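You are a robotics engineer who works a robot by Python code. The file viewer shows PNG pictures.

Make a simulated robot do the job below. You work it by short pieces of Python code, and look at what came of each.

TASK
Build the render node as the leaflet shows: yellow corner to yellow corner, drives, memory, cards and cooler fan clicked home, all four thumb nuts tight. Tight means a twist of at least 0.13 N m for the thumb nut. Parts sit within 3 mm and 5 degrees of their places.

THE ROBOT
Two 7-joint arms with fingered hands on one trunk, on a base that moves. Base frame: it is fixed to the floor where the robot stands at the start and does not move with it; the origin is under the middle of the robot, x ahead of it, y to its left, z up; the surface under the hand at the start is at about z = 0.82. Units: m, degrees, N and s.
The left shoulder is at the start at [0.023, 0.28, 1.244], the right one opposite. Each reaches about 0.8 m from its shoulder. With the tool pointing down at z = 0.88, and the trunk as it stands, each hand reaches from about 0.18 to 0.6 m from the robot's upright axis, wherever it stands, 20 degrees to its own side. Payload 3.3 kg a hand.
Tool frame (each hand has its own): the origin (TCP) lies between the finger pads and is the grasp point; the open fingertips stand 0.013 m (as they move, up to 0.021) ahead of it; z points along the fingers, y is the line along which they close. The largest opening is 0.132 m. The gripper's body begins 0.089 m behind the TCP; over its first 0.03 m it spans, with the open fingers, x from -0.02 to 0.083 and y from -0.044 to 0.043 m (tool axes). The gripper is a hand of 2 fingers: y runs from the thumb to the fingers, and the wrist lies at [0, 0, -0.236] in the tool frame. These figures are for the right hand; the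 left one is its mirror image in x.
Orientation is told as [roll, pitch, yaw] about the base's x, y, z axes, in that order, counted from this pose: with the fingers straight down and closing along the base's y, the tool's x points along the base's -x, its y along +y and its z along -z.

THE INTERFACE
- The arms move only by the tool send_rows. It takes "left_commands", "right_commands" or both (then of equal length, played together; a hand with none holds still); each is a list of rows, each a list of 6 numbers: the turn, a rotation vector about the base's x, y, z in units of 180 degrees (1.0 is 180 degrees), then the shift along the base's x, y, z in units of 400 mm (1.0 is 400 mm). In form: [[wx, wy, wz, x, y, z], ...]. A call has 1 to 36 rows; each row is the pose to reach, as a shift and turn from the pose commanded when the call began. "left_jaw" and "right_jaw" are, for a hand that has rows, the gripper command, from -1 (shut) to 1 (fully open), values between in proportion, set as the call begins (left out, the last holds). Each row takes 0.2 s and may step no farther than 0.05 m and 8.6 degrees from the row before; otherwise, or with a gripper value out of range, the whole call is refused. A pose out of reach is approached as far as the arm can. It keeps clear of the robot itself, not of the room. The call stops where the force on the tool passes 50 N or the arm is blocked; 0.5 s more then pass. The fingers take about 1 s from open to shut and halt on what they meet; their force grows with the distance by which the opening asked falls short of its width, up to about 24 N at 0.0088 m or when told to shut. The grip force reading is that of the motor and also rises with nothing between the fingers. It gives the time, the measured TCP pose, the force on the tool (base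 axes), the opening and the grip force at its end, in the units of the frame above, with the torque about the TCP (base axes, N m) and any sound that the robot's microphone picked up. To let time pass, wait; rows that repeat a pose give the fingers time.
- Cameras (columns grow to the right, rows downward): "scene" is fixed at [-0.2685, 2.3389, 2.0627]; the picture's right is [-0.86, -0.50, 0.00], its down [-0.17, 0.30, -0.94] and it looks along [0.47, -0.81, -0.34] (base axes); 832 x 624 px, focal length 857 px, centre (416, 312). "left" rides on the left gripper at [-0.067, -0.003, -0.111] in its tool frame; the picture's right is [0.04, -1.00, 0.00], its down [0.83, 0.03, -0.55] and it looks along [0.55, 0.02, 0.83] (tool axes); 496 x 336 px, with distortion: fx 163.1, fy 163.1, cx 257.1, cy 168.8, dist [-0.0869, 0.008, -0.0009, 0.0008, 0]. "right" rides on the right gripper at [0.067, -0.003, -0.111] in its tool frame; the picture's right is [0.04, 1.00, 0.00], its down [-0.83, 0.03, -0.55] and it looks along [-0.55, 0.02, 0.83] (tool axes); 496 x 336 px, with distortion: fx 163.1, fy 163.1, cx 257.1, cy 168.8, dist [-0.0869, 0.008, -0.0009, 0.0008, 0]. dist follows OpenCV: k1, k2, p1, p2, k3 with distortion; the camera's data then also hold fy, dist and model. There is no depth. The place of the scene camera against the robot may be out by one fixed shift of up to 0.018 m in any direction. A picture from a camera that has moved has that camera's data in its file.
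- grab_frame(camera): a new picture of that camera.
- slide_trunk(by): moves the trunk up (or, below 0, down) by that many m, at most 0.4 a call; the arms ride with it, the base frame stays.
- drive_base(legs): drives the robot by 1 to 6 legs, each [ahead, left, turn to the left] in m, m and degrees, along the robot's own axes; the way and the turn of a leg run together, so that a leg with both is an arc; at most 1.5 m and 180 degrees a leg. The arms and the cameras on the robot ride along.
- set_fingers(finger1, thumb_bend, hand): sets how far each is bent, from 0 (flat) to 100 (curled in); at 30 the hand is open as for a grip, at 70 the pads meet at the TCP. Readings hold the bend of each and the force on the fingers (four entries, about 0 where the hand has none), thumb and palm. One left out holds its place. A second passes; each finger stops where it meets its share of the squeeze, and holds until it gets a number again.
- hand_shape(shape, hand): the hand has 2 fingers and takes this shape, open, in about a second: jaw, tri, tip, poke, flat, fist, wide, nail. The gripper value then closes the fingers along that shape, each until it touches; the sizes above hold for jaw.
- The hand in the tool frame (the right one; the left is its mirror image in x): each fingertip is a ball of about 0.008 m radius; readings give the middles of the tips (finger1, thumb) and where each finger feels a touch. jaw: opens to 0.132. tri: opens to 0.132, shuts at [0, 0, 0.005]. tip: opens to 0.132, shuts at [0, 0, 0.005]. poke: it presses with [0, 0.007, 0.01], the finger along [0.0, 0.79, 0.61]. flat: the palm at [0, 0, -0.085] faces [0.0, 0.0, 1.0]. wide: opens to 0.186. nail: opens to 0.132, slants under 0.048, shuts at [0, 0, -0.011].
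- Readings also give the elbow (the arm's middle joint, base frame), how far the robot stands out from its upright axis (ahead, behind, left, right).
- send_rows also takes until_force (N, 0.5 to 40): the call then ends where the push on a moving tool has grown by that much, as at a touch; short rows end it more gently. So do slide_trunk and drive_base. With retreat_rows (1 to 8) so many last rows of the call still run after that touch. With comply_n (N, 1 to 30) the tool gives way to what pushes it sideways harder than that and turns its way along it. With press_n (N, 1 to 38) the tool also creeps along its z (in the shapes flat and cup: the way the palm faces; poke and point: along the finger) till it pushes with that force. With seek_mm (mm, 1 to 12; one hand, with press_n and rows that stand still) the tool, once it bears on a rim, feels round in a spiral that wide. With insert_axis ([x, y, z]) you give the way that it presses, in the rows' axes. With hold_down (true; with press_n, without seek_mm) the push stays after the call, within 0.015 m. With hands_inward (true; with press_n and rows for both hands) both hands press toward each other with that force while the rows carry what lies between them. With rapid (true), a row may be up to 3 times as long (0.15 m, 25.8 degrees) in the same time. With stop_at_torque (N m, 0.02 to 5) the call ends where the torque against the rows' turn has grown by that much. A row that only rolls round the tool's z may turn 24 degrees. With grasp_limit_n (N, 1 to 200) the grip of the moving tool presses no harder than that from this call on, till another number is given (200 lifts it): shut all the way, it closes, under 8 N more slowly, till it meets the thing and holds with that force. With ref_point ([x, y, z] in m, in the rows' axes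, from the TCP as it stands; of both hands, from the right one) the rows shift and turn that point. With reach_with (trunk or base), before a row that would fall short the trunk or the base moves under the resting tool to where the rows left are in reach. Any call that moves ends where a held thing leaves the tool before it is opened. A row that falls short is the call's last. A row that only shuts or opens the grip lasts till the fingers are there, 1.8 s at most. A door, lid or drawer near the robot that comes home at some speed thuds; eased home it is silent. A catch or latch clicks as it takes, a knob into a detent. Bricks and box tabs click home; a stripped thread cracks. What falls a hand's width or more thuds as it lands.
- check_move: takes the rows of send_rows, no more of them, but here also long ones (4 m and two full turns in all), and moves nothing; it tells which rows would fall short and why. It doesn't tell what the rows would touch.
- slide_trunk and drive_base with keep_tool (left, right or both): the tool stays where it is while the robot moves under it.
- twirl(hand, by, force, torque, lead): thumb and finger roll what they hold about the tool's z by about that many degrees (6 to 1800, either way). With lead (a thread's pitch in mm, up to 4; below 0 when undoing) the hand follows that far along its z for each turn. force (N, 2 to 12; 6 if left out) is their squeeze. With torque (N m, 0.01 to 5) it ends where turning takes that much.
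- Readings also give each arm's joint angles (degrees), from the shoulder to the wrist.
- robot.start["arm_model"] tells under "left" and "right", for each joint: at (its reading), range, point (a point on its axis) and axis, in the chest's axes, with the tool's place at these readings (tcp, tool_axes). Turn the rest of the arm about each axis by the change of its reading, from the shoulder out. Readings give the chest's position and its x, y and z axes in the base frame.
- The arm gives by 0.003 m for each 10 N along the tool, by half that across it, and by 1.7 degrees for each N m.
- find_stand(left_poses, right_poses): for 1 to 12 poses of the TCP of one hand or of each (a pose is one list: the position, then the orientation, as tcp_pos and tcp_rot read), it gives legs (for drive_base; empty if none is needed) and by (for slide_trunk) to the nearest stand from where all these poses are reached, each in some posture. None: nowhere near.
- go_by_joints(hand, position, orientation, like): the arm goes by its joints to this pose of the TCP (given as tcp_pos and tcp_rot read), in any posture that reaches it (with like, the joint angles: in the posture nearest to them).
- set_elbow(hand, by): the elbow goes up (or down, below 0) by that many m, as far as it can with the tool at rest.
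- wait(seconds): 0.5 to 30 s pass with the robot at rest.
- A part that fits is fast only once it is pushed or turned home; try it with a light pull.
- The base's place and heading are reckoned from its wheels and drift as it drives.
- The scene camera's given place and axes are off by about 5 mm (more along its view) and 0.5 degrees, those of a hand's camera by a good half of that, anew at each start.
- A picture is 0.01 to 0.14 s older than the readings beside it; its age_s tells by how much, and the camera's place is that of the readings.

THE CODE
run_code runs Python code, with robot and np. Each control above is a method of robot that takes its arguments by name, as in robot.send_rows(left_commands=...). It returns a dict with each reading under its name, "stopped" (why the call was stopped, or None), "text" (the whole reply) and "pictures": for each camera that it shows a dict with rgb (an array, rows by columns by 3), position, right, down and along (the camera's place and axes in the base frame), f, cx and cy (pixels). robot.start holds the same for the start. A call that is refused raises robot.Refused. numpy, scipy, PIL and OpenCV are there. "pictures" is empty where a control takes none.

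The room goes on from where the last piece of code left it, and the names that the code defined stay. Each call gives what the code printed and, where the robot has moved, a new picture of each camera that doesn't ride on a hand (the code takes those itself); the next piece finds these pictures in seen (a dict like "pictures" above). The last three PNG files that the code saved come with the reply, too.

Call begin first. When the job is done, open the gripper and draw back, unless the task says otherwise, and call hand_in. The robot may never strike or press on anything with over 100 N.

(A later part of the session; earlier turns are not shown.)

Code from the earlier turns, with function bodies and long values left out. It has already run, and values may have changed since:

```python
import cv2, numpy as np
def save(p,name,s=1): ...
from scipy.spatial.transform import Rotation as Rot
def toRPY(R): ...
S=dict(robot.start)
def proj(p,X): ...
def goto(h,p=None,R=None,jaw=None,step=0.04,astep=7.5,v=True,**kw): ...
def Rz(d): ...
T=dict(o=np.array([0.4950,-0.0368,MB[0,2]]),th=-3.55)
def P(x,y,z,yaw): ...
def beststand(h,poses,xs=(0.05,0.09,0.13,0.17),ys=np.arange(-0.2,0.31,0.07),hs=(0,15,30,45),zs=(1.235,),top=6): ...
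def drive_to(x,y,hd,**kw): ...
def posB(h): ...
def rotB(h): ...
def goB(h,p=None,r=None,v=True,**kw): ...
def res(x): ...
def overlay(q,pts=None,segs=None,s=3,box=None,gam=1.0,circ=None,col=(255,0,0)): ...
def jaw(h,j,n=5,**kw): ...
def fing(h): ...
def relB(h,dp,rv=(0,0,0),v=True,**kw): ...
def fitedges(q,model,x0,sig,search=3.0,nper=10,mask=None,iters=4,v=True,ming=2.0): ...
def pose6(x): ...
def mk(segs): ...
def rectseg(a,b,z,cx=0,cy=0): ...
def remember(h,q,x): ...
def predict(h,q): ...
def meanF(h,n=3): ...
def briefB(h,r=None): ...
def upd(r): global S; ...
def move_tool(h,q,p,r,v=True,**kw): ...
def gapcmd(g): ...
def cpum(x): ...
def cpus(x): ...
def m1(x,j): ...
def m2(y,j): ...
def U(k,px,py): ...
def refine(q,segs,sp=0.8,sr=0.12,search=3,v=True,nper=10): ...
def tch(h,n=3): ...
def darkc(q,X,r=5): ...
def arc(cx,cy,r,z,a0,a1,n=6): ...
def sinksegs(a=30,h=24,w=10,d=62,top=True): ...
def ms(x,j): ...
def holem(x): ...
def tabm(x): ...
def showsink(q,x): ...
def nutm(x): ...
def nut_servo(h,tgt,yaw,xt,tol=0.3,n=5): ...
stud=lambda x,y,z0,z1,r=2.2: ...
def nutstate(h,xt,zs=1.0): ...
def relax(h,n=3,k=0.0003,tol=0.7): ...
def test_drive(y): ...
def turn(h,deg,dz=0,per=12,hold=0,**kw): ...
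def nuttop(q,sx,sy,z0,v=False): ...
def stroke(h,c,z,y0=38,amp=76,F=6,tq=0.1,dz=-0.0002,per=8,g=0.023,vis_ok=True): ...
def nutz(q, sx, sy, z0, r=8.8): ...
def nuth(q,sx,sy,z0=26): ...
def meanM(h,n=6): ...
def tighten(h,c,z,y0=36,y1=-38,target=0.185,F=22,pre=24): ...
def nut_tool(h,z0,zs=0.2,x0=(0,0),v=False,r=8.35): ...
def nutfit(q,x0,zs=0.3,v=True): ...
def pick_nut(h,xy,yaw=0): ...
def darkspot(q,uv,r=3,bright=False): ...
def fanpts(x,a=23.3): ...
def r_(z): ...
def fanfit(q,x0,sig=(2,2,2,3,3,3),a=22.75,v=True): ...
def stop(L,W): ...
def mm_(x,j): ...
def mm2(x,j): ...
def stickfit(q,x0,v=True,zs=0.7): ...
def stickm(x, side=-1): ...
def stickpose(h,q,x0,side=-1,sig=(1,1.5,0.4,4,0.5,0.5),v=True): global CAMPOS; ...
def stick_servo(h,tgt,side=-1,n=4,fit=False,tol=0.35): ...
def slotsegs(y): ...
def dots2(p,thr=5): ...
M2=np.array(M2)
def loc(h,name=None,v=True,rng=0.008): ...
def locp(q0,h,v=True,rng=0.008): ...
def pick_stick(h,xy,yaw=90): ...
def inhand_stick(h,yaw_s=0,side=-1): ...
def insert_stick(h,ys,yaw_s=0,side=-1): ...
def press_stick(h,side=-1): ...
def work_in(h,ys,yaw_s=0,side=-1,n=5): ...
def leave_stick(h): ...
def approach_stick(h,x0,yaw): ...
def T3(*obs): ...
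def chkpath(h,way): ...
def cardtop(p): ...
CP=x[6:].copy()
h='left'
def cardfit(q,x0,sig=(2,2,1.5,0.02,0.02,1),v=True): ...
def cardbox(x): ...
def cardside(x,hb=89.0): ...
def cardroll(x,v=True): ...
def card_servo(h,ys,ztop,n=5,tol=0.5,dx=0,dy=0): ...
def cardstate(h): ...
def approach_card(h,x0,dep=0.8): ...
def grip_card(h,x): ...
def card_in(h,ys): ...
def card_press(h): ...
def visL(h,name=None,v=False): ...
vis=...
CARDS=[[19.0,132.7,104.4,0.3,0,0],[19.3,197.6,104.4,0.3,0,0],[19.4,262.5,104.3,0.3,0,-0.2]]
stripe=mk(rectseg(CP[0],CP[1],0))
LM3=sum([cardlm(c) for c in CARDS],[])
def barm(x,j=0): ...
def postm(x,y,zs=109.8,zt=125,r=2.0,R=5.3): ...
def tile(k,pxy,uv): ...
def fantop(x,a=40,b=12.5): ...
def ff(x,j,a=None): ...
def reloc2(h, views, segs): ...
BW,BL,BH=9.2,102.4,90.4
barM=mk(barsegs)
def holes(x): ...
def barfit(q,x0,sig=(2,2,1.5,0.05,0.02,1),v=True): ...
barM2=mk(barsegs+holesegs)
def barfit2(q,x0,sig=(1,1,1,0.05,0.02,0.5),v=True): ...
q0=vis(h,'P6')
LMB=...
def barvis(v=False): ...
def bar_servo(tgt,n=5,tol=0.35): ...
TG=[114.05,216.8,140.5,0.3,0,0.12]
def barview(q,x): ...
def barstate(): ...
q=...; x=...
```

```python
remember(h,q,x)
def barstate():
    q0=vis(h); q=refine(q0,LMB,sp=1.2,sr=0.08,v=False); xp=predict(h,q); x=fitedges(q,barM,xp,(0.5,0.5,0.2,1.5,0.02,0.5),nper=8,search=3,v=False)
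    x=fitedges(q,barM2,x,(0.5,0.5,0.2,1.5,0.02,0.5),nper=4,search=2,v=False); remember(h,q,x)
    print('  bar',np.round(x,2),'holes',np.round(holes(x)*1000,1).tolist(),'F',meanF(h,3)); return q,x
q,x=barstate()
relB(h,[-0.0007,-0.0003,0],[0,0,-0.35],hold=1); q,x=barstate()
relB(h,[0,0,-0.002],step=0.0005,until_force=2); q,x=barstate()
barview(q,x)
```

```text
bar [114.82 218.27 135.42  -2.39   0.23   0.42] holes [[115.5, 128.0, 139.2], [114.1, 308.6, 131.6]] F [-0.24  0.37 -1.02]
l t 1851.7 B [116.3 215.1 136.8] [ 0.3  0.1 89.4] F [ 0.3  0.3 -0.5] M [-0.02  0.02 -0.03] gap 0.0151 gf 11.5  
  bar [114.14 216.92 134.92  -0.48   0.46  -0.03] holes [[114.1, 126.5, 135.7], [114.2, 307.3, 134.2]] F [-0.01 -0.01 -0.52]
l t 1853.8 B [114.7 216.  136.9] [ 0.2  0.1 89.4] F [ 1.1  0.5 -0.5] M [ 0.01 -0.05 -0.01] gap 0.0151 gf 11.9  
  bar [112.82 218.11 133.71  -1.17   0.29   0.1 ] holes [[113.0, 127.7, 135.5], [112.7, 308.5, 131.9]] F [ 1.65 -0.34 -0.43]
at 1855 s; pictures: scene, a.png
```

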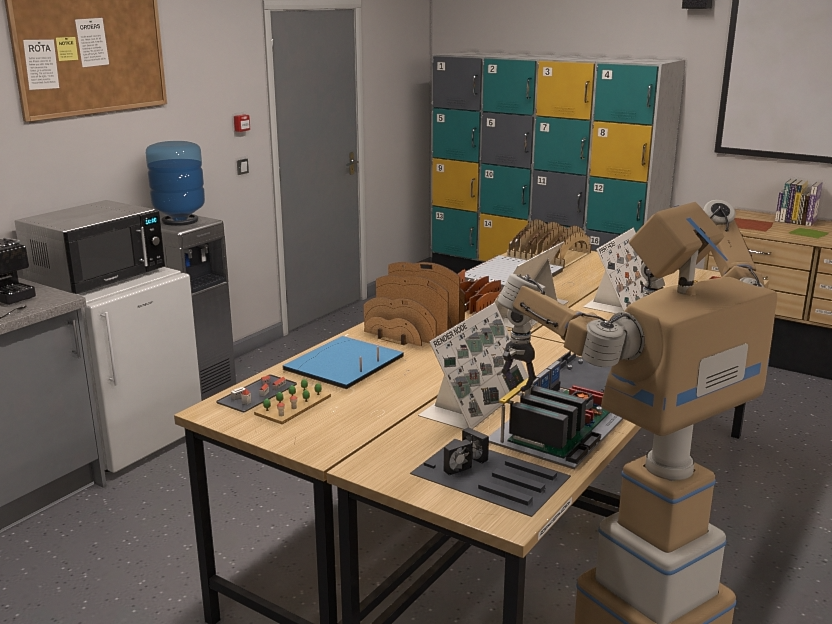

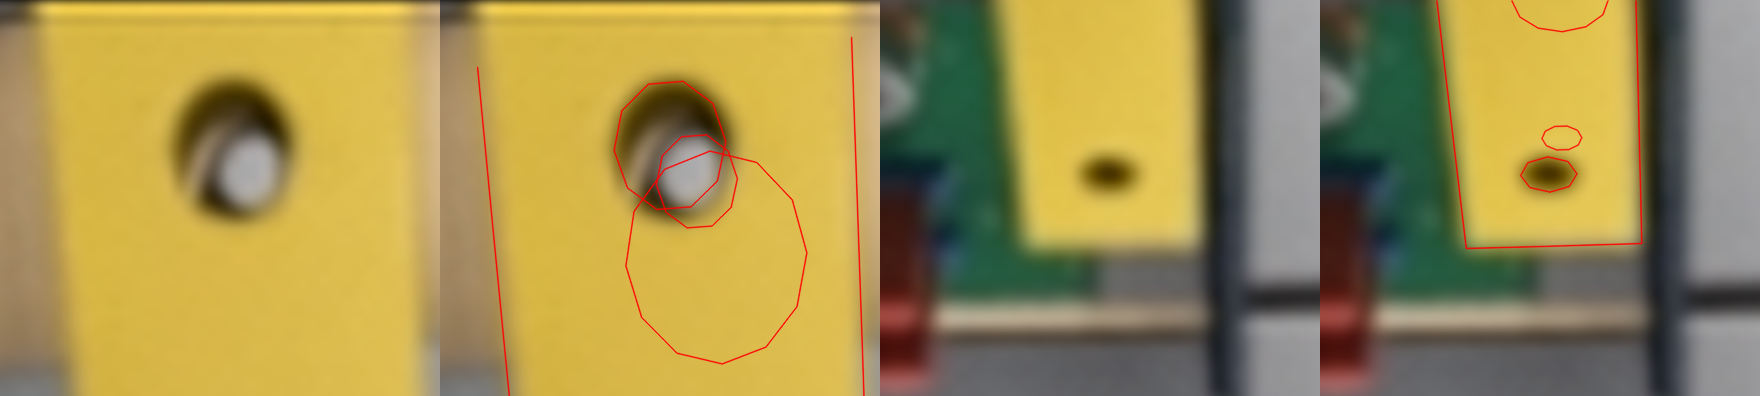

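```python
relB(h,[0.0009,-0.0010,0],hold=1); q,x=barstate()
relB(h,[0,0,-0.003],step=0.0005,until_force=2.5); q,x=barstate()
barview(q,x)
```

```text
l t 1855.0 B [114.7 215.9 135. ] [ 0.3  0.1 89.4] F [ 0.5  0.7 -1.3] M [ 0.02 -0.03  0.01] gap 0.0151 gf 11.8  
  bar [113.74 217.28 133.09  -0.77   0.42  -0.25] holes [[113.4, 126.9, 134.3], [114.1, 307.7, 131.9]] F [ 0.02 -0.01 -0.72]
l t 1857.7 B [115.8 213.4 132.2] [ 0.3  0.  89.4] F [-0.7  2.  -1.6] M [0.01 0.01 0.  ] gap 0.0151 gf 11.8 STOP stopped in row 7 (left hand): the force on the tool changed by as much as was asked; the commanded pose now li 
  bar [114.31 216.48 130.3   -0.42   0.3   -0.08] holes [[114.2, 126.1, 131.0], [114.4, 306.9, 129.6]] F [-0.48  2.55 -1.3 ]
at 1858 s; pictures: scene, a.png
```

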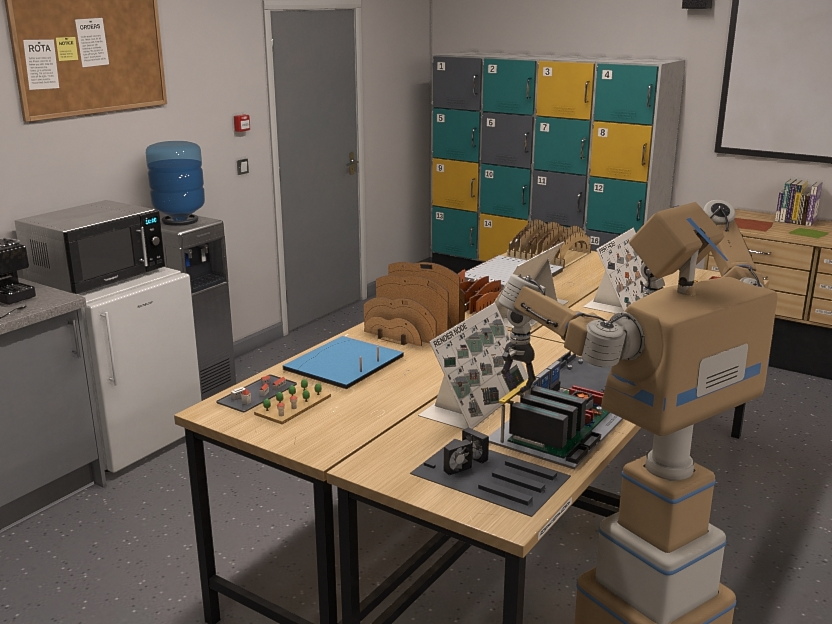

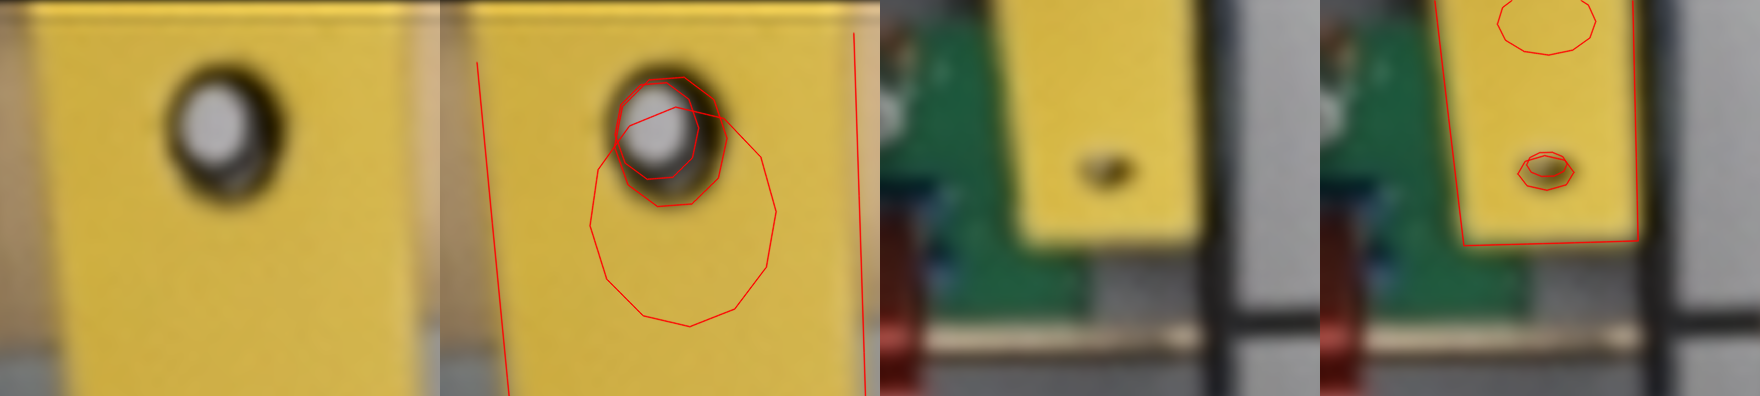

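```python
for k in range(8):
    F=meanF(h,3)
    d=np.clip(F[:2]*0.0003,-0.001,0.001)*(np.abs(F[:2])>0.8)
    dz=max(-0.003,(118.8-x[2])/1000)
    relB(h,[d[0],d[1],dz],step=0.0006,until_force=3)
    q0=vis(h); q=refine(q0,LMB,sp=1.2,sr=0.08,v=False); x=fitedges(q,barM,predict(h,q),(0.5,0.5,0.2,0.5,0.02,0.5),nper=8,search=3,v=False); print('   ',np.round(x,2),S[h+'_finger forces'])
    if x[2]<119.8: break
print(meanF(h,3)); barview(q,x)
```

```text
l t 1860.5 B [116.8 214.8 132.5] [ 0.3  0.1 89.4] F [-1.5 -0.1 -0.4] M [0.05 0.01 0.04] gap 0.0151 gf 11.9  
    [114.27 216.92 129.43  -0.78   0.45   0.04] [11.6, 0.0, 0.1, 0.0, 10.4, 0.0]
l t 1862.6 B [116.2 214.3 128.7] [ 0.3  0.1 89.4] F [-0.2 -0.1 -0.8] M [-0.01 -0.03 -0.05] gap 0.0151 gf 12.4  
    [113.85 217.19 125.38  -0.89   0.39  -0.08] [10.9, 0.1, 0.1, 0.0, 10.9, 0.0]
l t 1864.9 B [114.8 215.1 125.2] [ 0.3  0.1 89.4] F [-0.7  0.4 -1.1] M [ 0.   -0.01 -0.02] gap 0.0151 gf 11.7  
    [113.21 217.42 122.33  -1.14   0.3   -0.11] [11.0, 0.0, 0.0, 0.0, 10.9, 0.0]
l t 1867.1 B [115.7 215.9 123.3] [ 0.3  0.1 89.4] F [-1.   2.2 -0.2] M [-0.02  0.01 -0.02] gap 0.0151 gf 11.4  
    [113.87 216.97 119.55  -0.84   0.34  -0.04] [11.1, 0.0, 0.0, 0.1, 11.0, 0.0]
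[-0.03  2.07  0.21]
at 1868 s; pictures: scene, a.png
```

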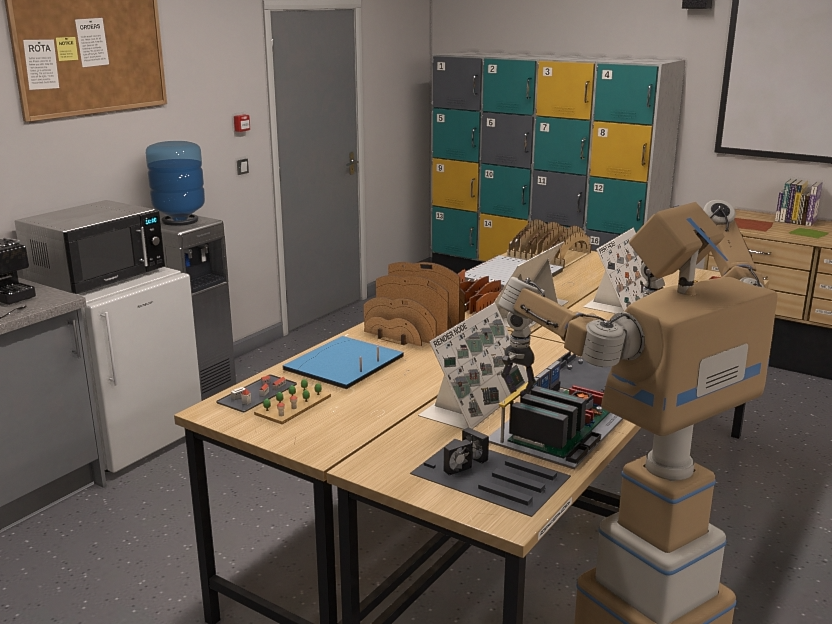

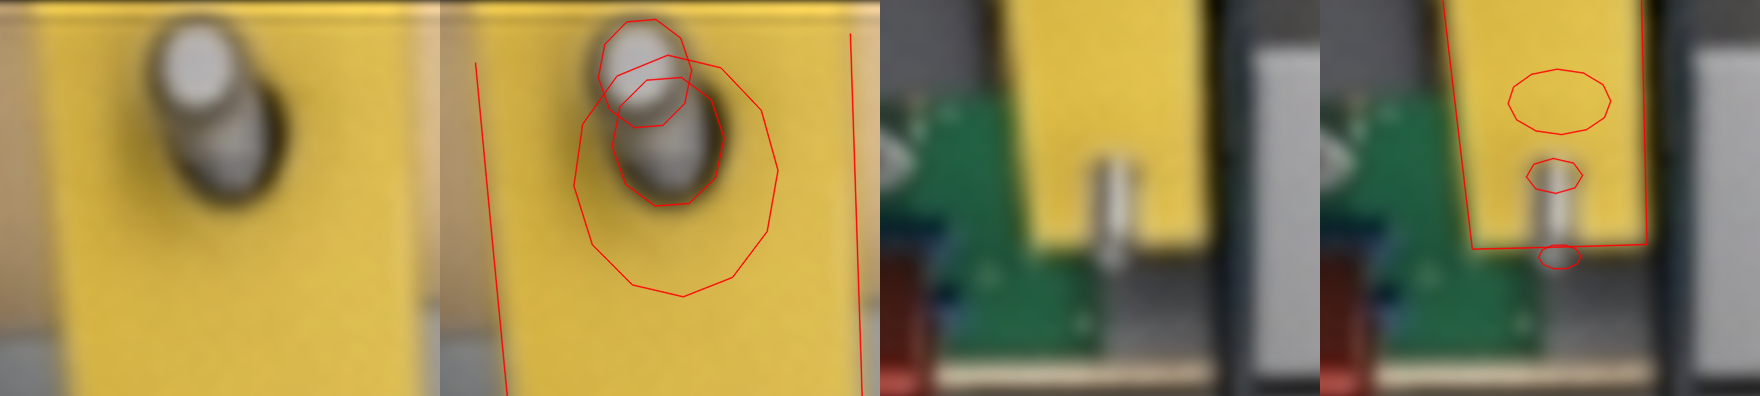

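```python
relB(h,[0,0.0005,-0.001],step=0.0005,until_force=2.5)
jaw(h,gapcmd(0.028),n=4); briefB(h); fing(h)
relB(h,[0,0,0.035],step=0.005,until_force=3)
jaw(h,1,n=5,grasp_limit_n=200) if False else None
goB(h,np.array([105,215,175])/1000,[0,0,90],step=0.02)
goB(h,np.array([90,215,175])/1000,[0,0,0],step=0.02)
jaw(h,1,n=5,grasp_limit_n=200)
q0=vis(h,'P7'); STR3=sum([stripe(c) for c in CARDS],[]); q=refine(q0,STR3,sp=1.2,sr=0.1); print(q0['n'],np.round(q0['tp']*1000,1),np.round(q['tp']*1000,1))
barF=mk(rectseg(BW,BL,0))
XBAR=fitedges(q,barF,[113.9,216,117.6,0,0,0],(1,1,1.5,0.5,0.02,0.5),nper=10,search=3)
save(overlay(q,segs=barF(XBAR),s=3.5,box=(110,40,290,200)),'a.png')
```

```text
l t 1868.6 B [115.3 216.1 122.8] [ 0.3  0.1 89.4] F [0.4 0.  0.3] M [0.01 0.03 0.01] gap 0.0151 gf 12.2  
l t 1870.2 B [114.8 215.7 121.6] [ 0.3  0.1 89.4] F [ 0.3  0.  -0.8] M [-0.03 -0.04 -0.03] gap 0.0279 gf 0.1  
1870.2 jaw gap 0.0279 gf 0.1 tips [[0.0, 21.1, 4.9], [-0.2, -21.8, 4.9]] bend [62.0, 61.0] ff [0.0, 0.1, 0.0, 0.1, 0.0, 0.1] {}
l t 1872.3 B [115.1 216.7 155.4] [ 0.3  0.1 89.4] F [ 0.2  0.1 -0.4] M [ 0.   -0.02  0.02] gap 0.0279 gf 0.0  
l t 1873.2 B [104.8 213.8 176.4] [ 0.   0.5 89.8] F [-0.7  0.3 -0.2] M [ 0.01 -0.02 -0.01] gap 0.0279 gf 0.1  
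l t 1876.0 B [ 88.6 215.5 173.4] [-0.2 -0.3  0. ] F [-0.8 -0.5  0.1] M [-0.01 -0.05 -0.05] gap 0.0279 gf 0.1  
fit n 120 / 120 rms px 0.14 x [-0.46 -0.29  0.2  -0.11  0.12 -0.1 ] sd [0.46 0.38 0.23 0.1  0.11 0.06]
9 [ 87.6 215.1 174. ] [ 87.5 215.3 173.8]
fit n 40 / 40 rms px 0.36 x [114.19 215.56 120.94  -0.25   0.     0.06] sd [0.13 0.54 0.13 0.49 0.02 0.17]
at 1878 s; pictures: scene, a.png
```

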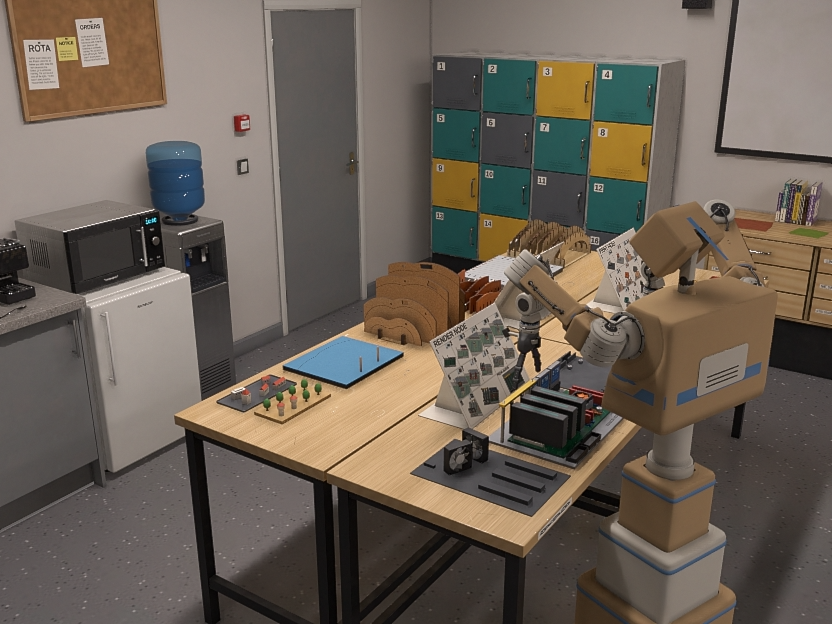

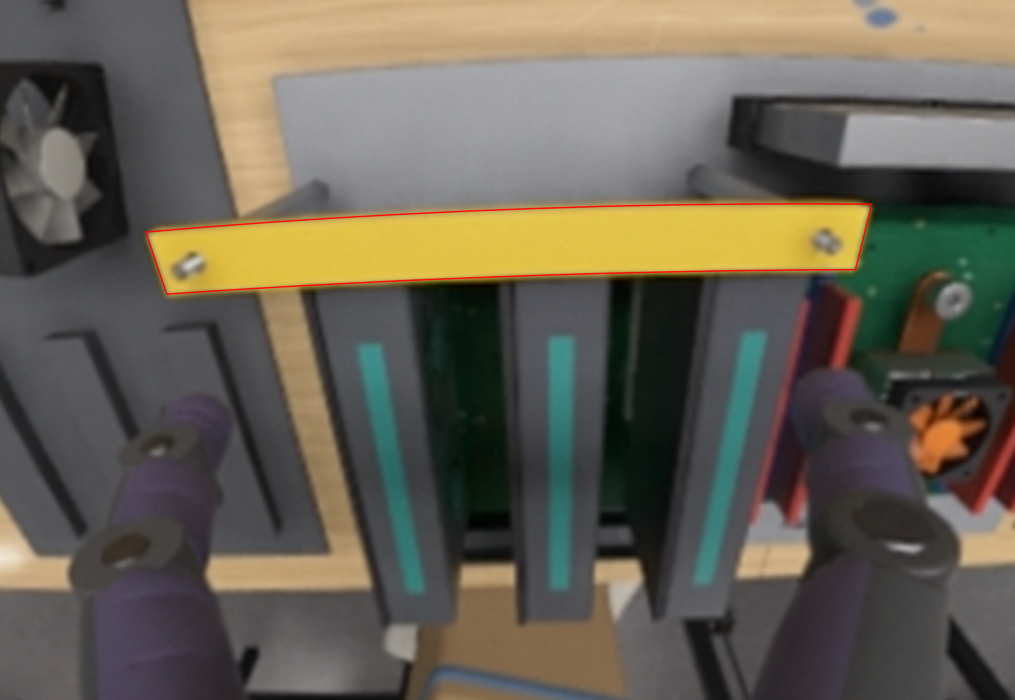

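```python
def park(h):
    bx,by,bh=S['robot x, y, heading']; p=np.array([bx,by,0])+Rz(bh)@[0.336,0.2 if h=='left' else -0.2,1.13]
    goto(h,p,[0,0,bh],step=0.03)
goB(h,np.array([60,260,240])/1000,[0,0,0],step=0.03)
park('left')
h='right'
print('nut pick + post 1')
beststand('right',[P(0.1648,-0.3768,0.0,0),P(0.1763,-0.3087,0,0),P(0.114,0.125,0.137,60),P(0.114,0.125,0.137,-40),P(0.114,0.125,0.18,0)],xs=(0.12,0.15,0.18),ys=np.arange(-0.06,0.13,0.03),hs=(0,10,20,30),zs=(1.29,),top=5)
print('post 2')
beststand('right',[P(0.114,0.306,0.137,120),P(0.114,0.306,0.137,0),P(0.114,0.306,0.19,0),P(0.114,0.215,0.18,0)],xs=(0.12,0.15,0.18),ys=np.arange(0.15,0.42,0.04),hs=(0,10,20,30),zs=(1.29,),top=8)
print('post 1+2')
beststand('right',[P(0.114,0.306,0.137,120),P(0.114,0.306,0.137,0),P(0.114,0.125,0.137,120),P(0.114,0.125,0.137,0)],xs=(0.12,0.15,0.18),ys=np.arange(0.15,0.42,0.04),hs=(0,10,20,30),zs=(1.29,),top=5)
```

```text
l t 1879.1 B [ 64.4 259.3 238.4] [0.2 0.  0.2] F [ 0.7 -0.8 -0.2] M [ 0.02 -0.03 -0.01] gap 0.1319 gf 0.0  
nut pick + post 1
22.9 (0.18, 0.09, 20, 1.29) [30, 28, 24, 23, 23]
22.9 (0.18, 0.12, 20, 1.29) [31, 29, 23, 23, 23]
22.5 (0.18, 0.06, 20, 1.29) [29, 28, 23, 22, 23]
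22.1 (0.15, 0.09, 20, 1.29) [30, 28, 23, 22, 22]
21.8 (0.15, 0.03, 30, 1.29) [35, 30, 23, 22, 22]
post 2
21.4 (0.18, 0.19, 30, 1.29) [23, 23, 23, 21]
20.9 (0.18, 0.27, 20, 1.29) [23, 23, 23, 21]
20.4 (0.15, 0.19, 30, 1.29) [22, 22, 21, 20]
20.3 (0.18, 0.35, 10, 1.29) [23, 23, 22, 20]
20.2 (0.18, 0.31, 10, 1.29) [20, 20, 20, 22]
20.2 (0.15, 0.27, 20, 1.29) [22, 22, 21, 20]
20.1 (0.18, 0.23, 20, 1.29) [20, 20, 20, 22]
19.6 (0.15, 0.35, 10, 1.29) [22, 22, 21, 20]
post 1+2
19.8 (0.18, 0.23, 20, 1.29) [20, 20, 20, 20]
19.6 (0.18, 0.15, 30, 1.29) [20, 20, 20, 20]
19.6 (0.18, 0.31, 10, 1.29) [20, 20, 20, 20]
18.8 (0.18, 0.39, 0, 1.29) [19, 19, 19, 19]
18.7 (0.15, 0.15, 30, 1.29) [19, 19, 20, 20]
at 1880 s; pictures: scene
```

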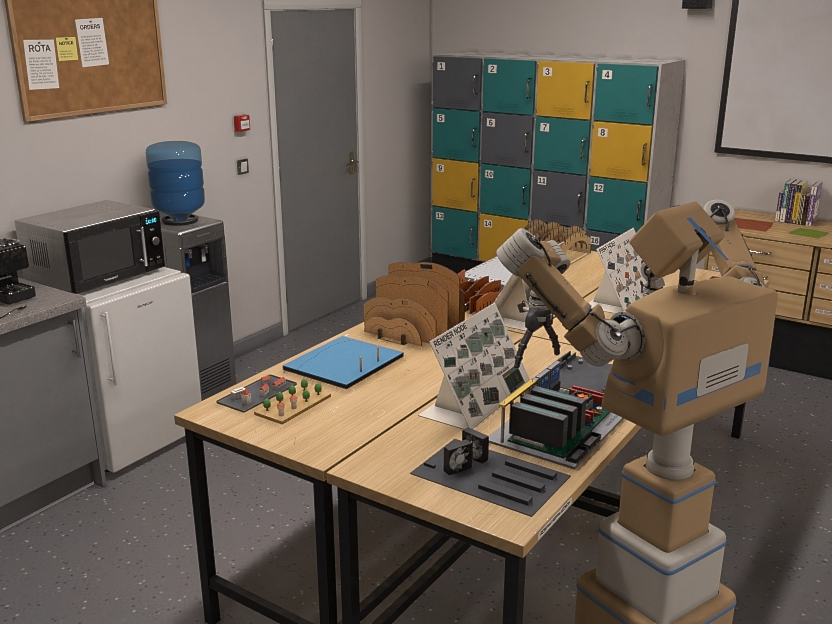

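```python
beststand('right',[P(0.1648,-0.3768,0.0,0),P(0.1763,-0.3087,0,0),P(0.114,0.306,0.137,110),P(0.114,0.306,0.137,-10),P(0.114,0.125,0.137,110),P(0.114,0.125,0.137,-10)],xs=(0.13,0.15),ys=np.arange(0.10,0.24,0.03),hs=(20,25,30),zs=(1.29,),top=6)
park('right')
drive_to(0.15,0.16,28)
print(posB('left'),posB('right'),S['stands out'])
goB(h,np.array([-10,-20,190])/1000,[0,0,10],step=0.03)
upd(robot.hand_shape(shape='tip',hand='right'))
q=vis(h,v=True); save(overlay(q,pts=M2[:,:3],segs=STR3,s=2),'a.png')
```

```text
13.9 (0.15, 0.13, 30, 1.29) [21, 35, 14, 14, 21, 21]
12.0 (0.13, 0.16, 30, 1.29) [12, 27, 20, 20, 19, 19]
11.9 (0.13, 0.13, 30, 1.29) [22, 33, 12, 12, 20, 20]
11.7 (0.15, 0.16, 25, 1.29) [14, 29, 12, 12, 21, 21]
10.3 (0.15, 0.16, 30, 1.29) [10, 35, 21, 21, 19, 19]
5.5 (0.13, 0.16, 25, 1.29) [6, 20, 9, 9, 21, 21]
drive None [0.1534, 0.1644, 28.0] [0.1583, 0.1636, 1.2941]
[-0.1807  0.5253  0.2879] [0.0327 0.1893 0.2901] [0.421, 0.311, 0.446, 0.45]
t: 1887.0
left_tcp_pos: [0.3509, 0.4912, 1.1287]
left_tcp_rot: [0.1, 0.1, 28.2]
left_contact_force: [-0.3, 0.3, -0.9]
left_moment: [0.02, -0.02, 0.02]
left_finger_gap: 0.1319
left_grasp_force: 0.0
left_shape: jaw
left_bend: [29.0, 30.0]
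left_finger forces: [0.0, 0.0, 0.0, 0.0, 0.1, 0.0]
left_fingertips: [[0.0004, 0.074, 0.0061], [-0.0005, -0.0755, 0.0049]]
left_joint angles: [138.3, 24.4, -120.5, 119.4, -61.5, 33.3, -88.0]
left_elbow: [0.1644, 0.5978, 1.4885]
right_tcp_pos: [0.5109, 0.0281, 1.0767]
right_tcp_rot: [-0.2, -0.1, 16.4]
right_contact_force: [-1.7, 0.1, -0.9]
right_moment: [0.02, 0.0, 0.01]
right_finger_gap: 0.1311
right_grasp_force: 0.1
right_shape: jaw
right_bend: [30.0, 31.0]
right_finger forces: [0.0, 0.0, 0.0, 0.0, 0.0, 0.1]
right_fingertips: [[-0.0005, 0.0743, 0.006], [0.0004, -0.0739, 0.004]]
right_joint angles: [143.6, 41.1, -132.7, 144.4, -58.0, 19.5, 105.6]
right_elbow: [0.5222, -0.1588, 1.4701]
right hand out of reach, approached as far as the arm can: row 5 (row 5: joint 4 at its end (1 is at the shoulder); short by 0.019 m and 2.0 degrees)
right joints allow a turn about the tool's z of: [60.0, -270.0]
trunk travel left (down, up): [-0.576, 0.185]
robot x, y, heading: [0.1534, 0.1643, 27.9]
stands out: [0.421, 0.311, 0.446, 0.53]
chest position: [0.1581, 0.1631, 1.2943]
chest axes: [[0.8834, 0.4685, -0.0103], [-0.4685, 0.8835, 0.0004], [0.0092, 0.0045, 0.9999]]
Traceback (most recent call last):
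  File "code194", line 5, in <module>
    goB(h,np.array([-10,-20,190])/1000,[0,0,10],step=0.03)
    ~~~^^^^^^^^^^^^^^^^^^^^^^^^^^^^^^^^^^^^^^^^^^^^^^^^^^^
  File "code28", line 10, in goB
    o=goto(h,None if p is None else toW(p),None if r is None else RW(r),v=False,**kw)
  File "code10", line 16, in goto
    print(r['text']); raise RuntimeError('fell short %s %s'%(dp,np.degrees(rv)))
                      ^^^^^^^^^^^^^^^^^^^^^^^^^^^^^^^^^^^^^^^^^^^^^^^^^^^^^^^^^^
RuntimeError: fell short [-0.0275 -0.0922 -0.046 ] [  0.1769   0.1373 -10.3205]
at 1887 s; pictures: scene
```

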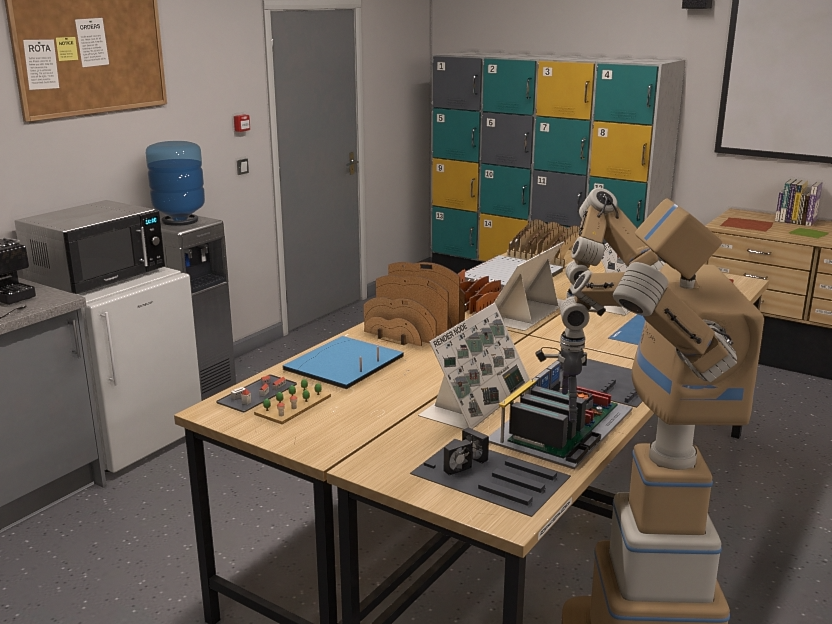

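```python
goB(h,np.array([80,180,200])/1000,[0,0,20],step=0.03)
upd(robot.hand_shape(shape='tip',hand='right'))
LMbar=STR3+barF(XBAR)
q=vis(h,v=True); save(overlay(q,segs=LMbar,s=2),'a.png')
```

```text
r t 1888.5 B [ 73.9 180.4 200.9] [-0.3  0.4 19.8] F [ 0.3 -0.6 -0.1] M [-0.01  0.01  0.  ] gap 0.1311 gf 0.0  
pnp n 2 / 18 rms 0.397 dC mm [ 3.04 -1.32 -1.18] drot [-0.02 -0.02  0.03]
at 1889 s; pictures: scene, a.png
```

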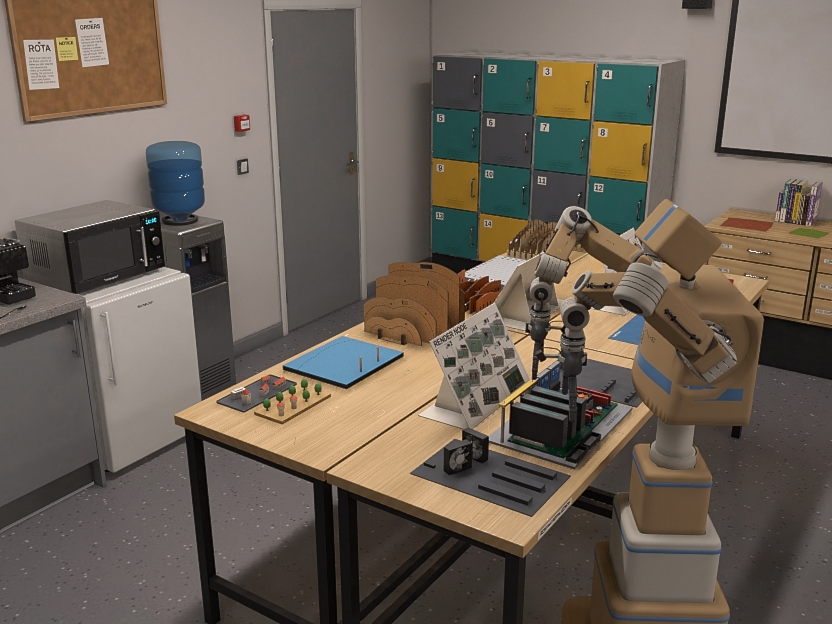

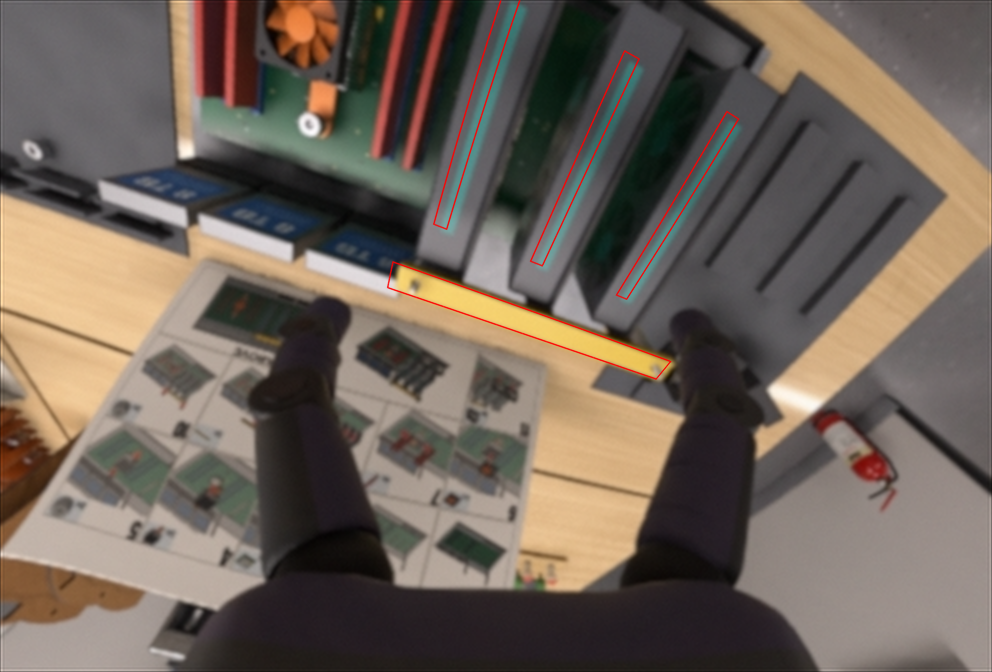

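```python
T['o']=T['o']+Rz(T['th'])@np.array([0.0,0.0048,0])
q=reloc2(h,[([85,190,185],[0,0,10]),([100,215,180],[0,0,0]),([110,190,180],[0,0,40])],LMbar)
q0=vis(h); q=refine(q0,LMbar,sp=1.5,sr=0.15); print(np.round(q0['tp']*1000,1),np.round(q['tp']*1000,1))
save(overlay(q,segs=LMbar+postm(113.8,306.3,120.9,130,R=2.7)+postm(113.9,125.2,120.9,130,R=2.7),s=4,box=(130,0,280,220)),'a.png')
print(chkpath(h,[([120,0,180],-40),([150,-200,150],-40),([164.8,-376.8,60],-40),([164.8,-376.8,-2],-40)]))
```

```text
fit n 125 / 160 rms px 0.37 x [-0.67 -0.33  0.14 -0.03  0.14  0.14] sd [0.54 0.45 0.29 0.14 0.13 0.09]
  d [-2.59  0.38  2.09] [ 0.8  -0.8   0.03]
fit n 106 / 160 rms px 0.4 x [-0.1  -0.07 -0.03  0.03  0.02  0.02] sd [0.45 0.39 0.21 0.12 0.1  0.09]
  d [-1.93  0.08  1.35] [ 0.    0.21 -0.44]
fit n 129 / 160 rms px 0.35 x [-0.09 -0.2   0.01 -0.03  0.02  0.04] sd [0.44 0.33 0.25 0.09 0.11 0.08]
  d [-0.6   0.95  2.14] [ 0.1   0.11 -0.17]
T change [ 2.3 -1.  -1.9] 0.19
fit n 131 / 160 rms px 0.38 x [-0.38  0.2  -0.37  0.01  0.22 -0.08] sd [0.48 0.31 0.25 0.09 0.12 0.08]
[108.1 192.3 179.4] [108.  192.3 179.9]
15 right hand would fall short: row 7, 8, 9, 10, 11, 12, 13, 14, 15 (row 7: joint 3, 5 at its end (1 is at the shoulder); short by 0.011 m and 0.0 degrees; another posture of the arm reaches the last pose; with reach_with the robot looks for a place from which the rows are in reach)
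right fingertips at the last pose, as now bent (b
False
at 1893 s; pictures: scene, a.png
```

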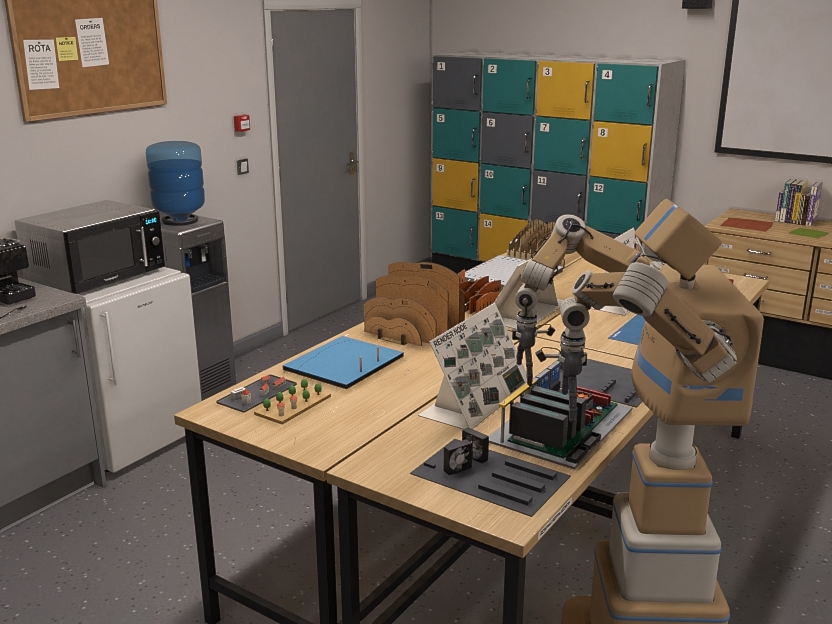

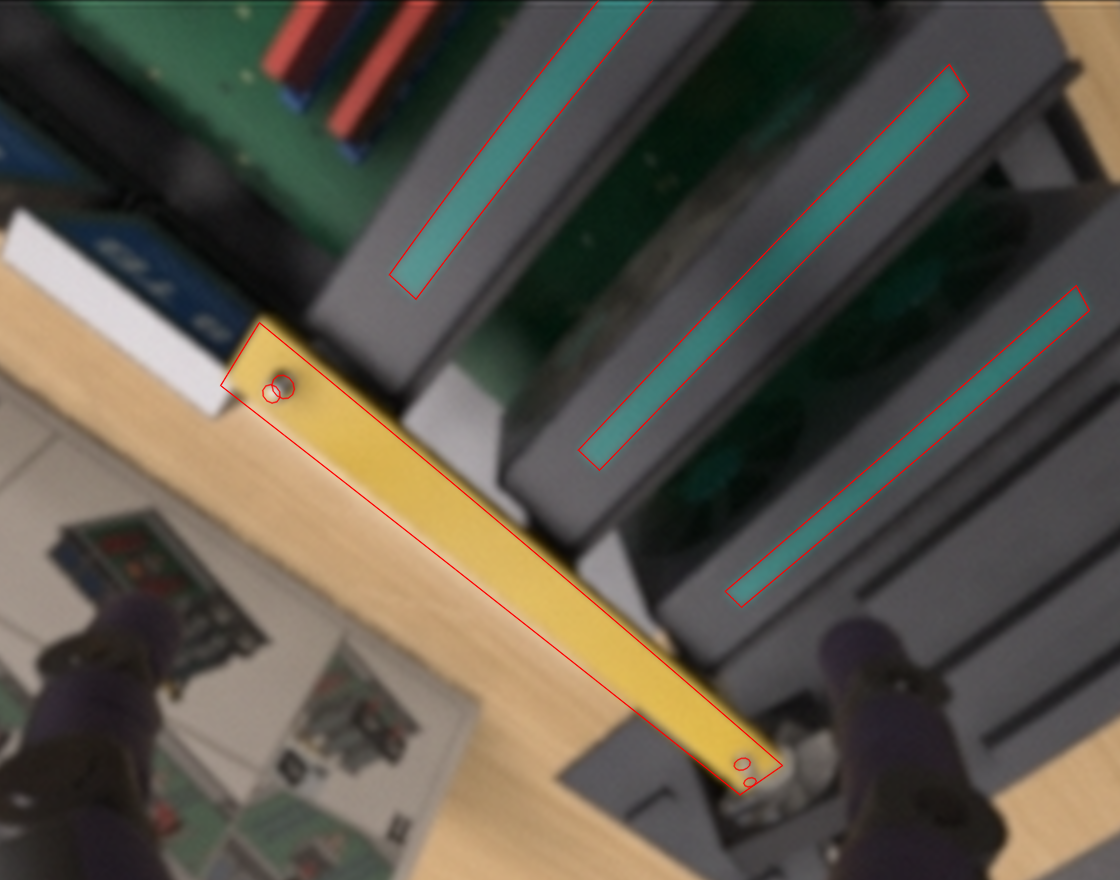

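```python
jaw(h,gapcmd(0.025),n=5,grasp_limit_n=200)
print(toRPY(rotB(h)))
W=[([80,60,150],-40),([75,-40,110],-40),([80,-160,80],-40),([150,-300,45],-40),([164.8,-376.8,30],-40),([164.8,-376.8,-2],-40)]
chkpath(h,W)
```

```text
[ 0.     0.1   39.427]
16 every row is in reach
right fingertips at the last pose, as now bent (base frame): [[0.638, -0.408, 0.832], [0.635, -0.448, 0.832]]
at 1896 s; pictures: scene
```

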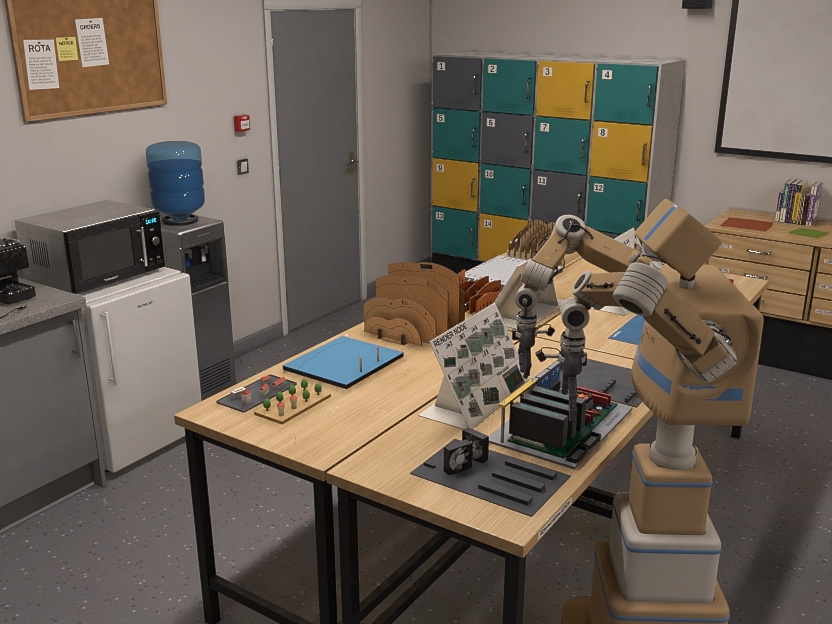

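```python
PATH=[[80,60,150],[75,-40,110],[80,-160,80],[150,-300,45]]
for p in PATH: goB(h,np.array(p)/1000,[0,0,0],step=0.025)
goB(h,np.array([164.8,-376.8,32])/1000,[0,0,0],step=0.02)
q=vis(h); print(q['n'],q['tp'])
save(overlay(q,segs=nutm([164.8,-376.8,-1,0,0,0,8.35])+nutm([176.3,-308.7,-1,0,0,0,8.35]),s=4,box=(170,90,220,110)),'a.png')
```

```text
r t 1898.8 B [ 78.8  61.9 149.4] [-0.1 -0.2  0.3] F [-0.1  0.3 -0.1] M [0.   0.   0.02] gap 0.0244 gf 0.0  
r t 1900.3 B [ 73.8 -40.1 107.7] [ 0.2  0.  -0.1] F [-0.2  0.2  1.4] M [ 0.03 -0.01  0.  ] gap 0.0244 gf 0.1  
r t 1901.9 B [  82.5 -162.    82.6] [ 0.   0.  -0.1] F [ 0.  -0.3 -0.1] M [-0.05 -0.04  0.  ] gap 0.0244 gf 0.1  
r t 1903.8 B [ 147.6 -301.3   47.6] [ 0.   0.  -0.1] F [ 0.5 -0.2 -0.3] M [-0.03 -0.   -0.03] gap 0.0244 gf 0.0  
r t 1905.7 B [ 166.9 -375.4   30.3] [-0.1  0.  -0.2] F [-0.7  0.6 -0.6] M [-0.    0.01 -0.08] gap 0.0244 gf 0.2  
0 [ 0.1662 -0.3747  0.0307]
at 1906 s; pictures: scene, a.png
```

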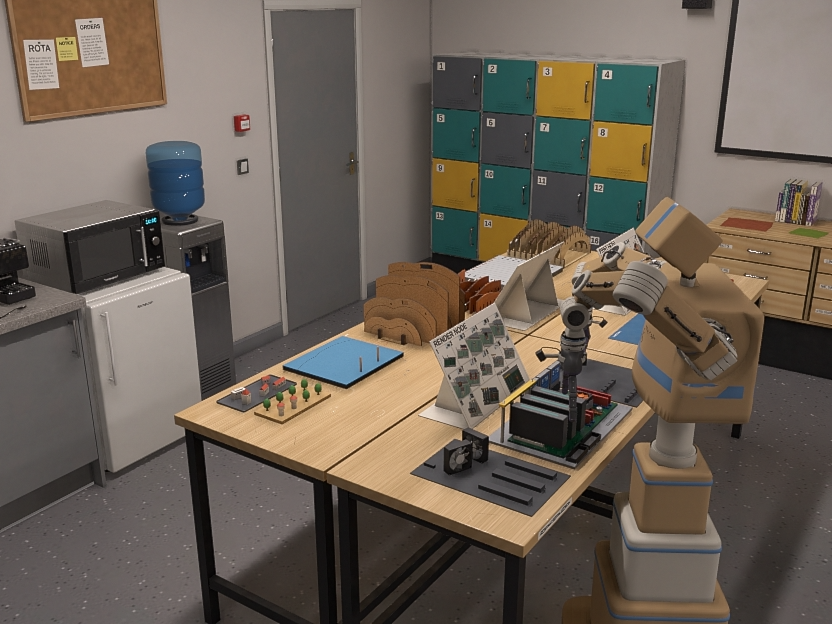

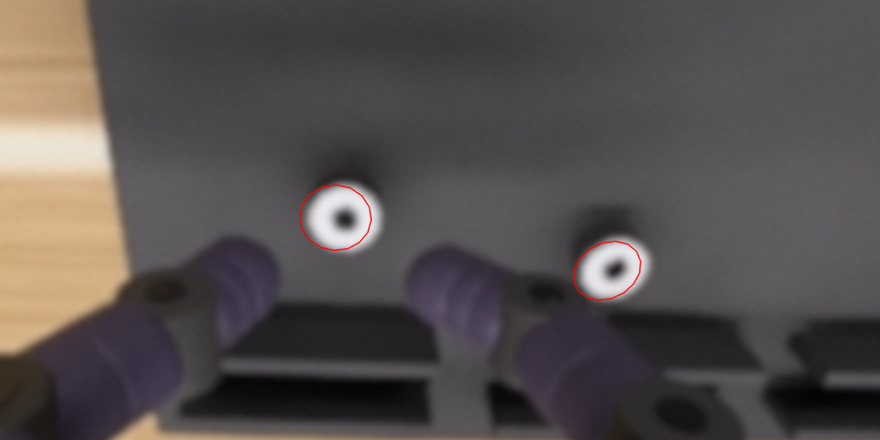

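```python
x=nutfit(q,[164.8,-374.7,-1],zs=0.15)
def pick_nut(h,xy,yaw=0):
    q=vis(h); x=nutfit(q,[xy[0],xy[1],0.0],zs=0.15)
    move_tool(h,q,[x[0]/1000,x[1]/1000,0.006],[0,0,yaw],step=0.005,until_force=3)
    relB(h,[0,0,-0.012],step=0.0008,until_force=1.8); assert S['stopped']
    relB(h,[0,0,0.0006],v=False,hold=1)
    for i in range(5):
        qt,xt=nut_tool(h,0.6,zs=0.1); print('nut in tool',xt, 'z',posB(h)[2])
        if abs(xt[0])<0.45 and abs(xt[1])<0.8: break
        d=rotB(h)@[xt[0],xt[1],0]/1000; relB(h,[d[0],d[1],0],v=False,hold=1)
    jaw(h,-1,n=5,grasp_limit_n=4); tch(h,3)
    qt,xt=nut_tool(h,0.6,zs=0.1,v=True)
    return qt,xt
qt,xt=pick_nut(h,x[:2],0)
relB(h,[0,0,0.024],step=0.006); 
qt,xt=nut_tool(h,0.6,zs=0.1,x0=xt[:2],v=True); fing(h)
save(overlay(qt,segs=nutm(list(xt)+[0,0,0,8.35]),s=8,box=(215,125,80,70)),'a.png')
```

```text
fit n 32 / 32 rms px 0.18 x [ 164.75 -374.59   -0.93] sd [0.12 0.08 0.17]
fit n 32 / 32 rms px 0.13 x [ 164.28 -374.59    0.04] sd [0.11 0.08 0.16]
r t 1907.3 B [ 164.  -374.5    4.9] [-0.1  0.  -0.2] F [ 0.9 -0.2 -0.3] M [0. 0. 0.] gap 0.0244 gf 0.1  
r t 1909.8 B [ 164.8 -375.3   -0.4] [-0.1  0.  -0.2] F [-1.  -0.1  1.8] M [ 0.04 -0.02 -0.03] gap 0.0244 gf 0.1 STOP stopped in row 10 (right hand): the force on the tool changed by as much as was asked; the commanded pose now  
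nut in tool [-0.3944 -1.0232  0.5468] z -5.34384831194501e-05
nut in tool [0.541  0.2872 0.5397] z -0.000553438483119395
nut in tool [-0.5637  0.6528  0.5318] z -0.001253438483119429
nut in tool [-0.2106 -0.216   0.5368] z -0.000853438483119473
t 1915.4 touch [[-0.9, 8.9, 6.3], [0.8, -9.4, 6.0]] gap 0.0123 ff [4.6, 0.1, 0.0, 0.0, 5.0, 0.0] tips [[0.2, 14.6, 5.0], [0.0, -16.2, 4.6]]
fit n 40 / 40 rms px 0.22 x [-0.23  0.48  0.53] sd [0.11 0.07 0.13]
r t 1916.6 B [ 164.6 -374.8   22.1] [-0.3  0.1  0.2] F [ 0.4 -0.1  0.1] M [ 0.03 -0.04  0.01] gap 0.0122 gf 3.9  
fit n 40 / 40 rms px 0.35 x [-0.32  0.57  0.51] sd [0.13 0.07 0.16]
1916.6 tip gap 0.0122 gf 3.9 tips [[0.2, 14.6, 5.0], [0.0, -16.2, 4.6]] bend [66.0, 67.0] ff [4.2, 0.0, 0.0, 0.0, 4.4, 0.1] {'right_touch': [[-0.0025, 0.0085, 0.0049], [0.0017, -0.008, 0.0054]]}
at 1917 s; pictures: scene, a.png
```

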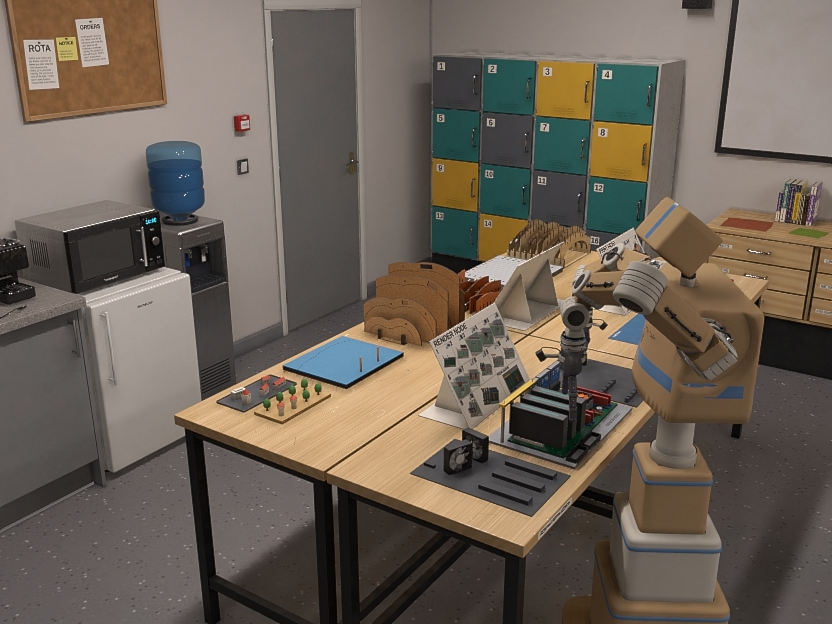

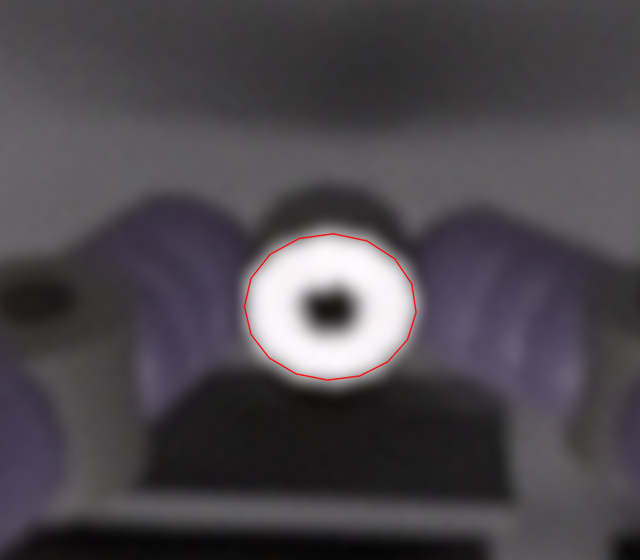

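```python
import inspect
h='right'
briefB(h)
way=[([150,-300,45],0),([80,-160,80],0),([75,-40,110],0),([80,60,150],0),([113.9,125.2,165],0),([113.8,306.3,165],0)]
chkpath(h,way)
print(len(LMbar),len(STR3),len(LM3))
```

```text
r t 1916.6 B [ 164.6 -374.8   22.1] [-0.3  0.1  0.2] F [ 0.4 -0.1  0.1] M [ 0.03 -0.04  0.01] gap 0.0122 gf 3.9  
18 every row is in reach
right fingertips at the last pose, as now bent (base frame): [[0.632, 0.272, 1.001], [0.63, 0.242, 1.001]]
16 12 24
at 1917 s; pictures: scene
```

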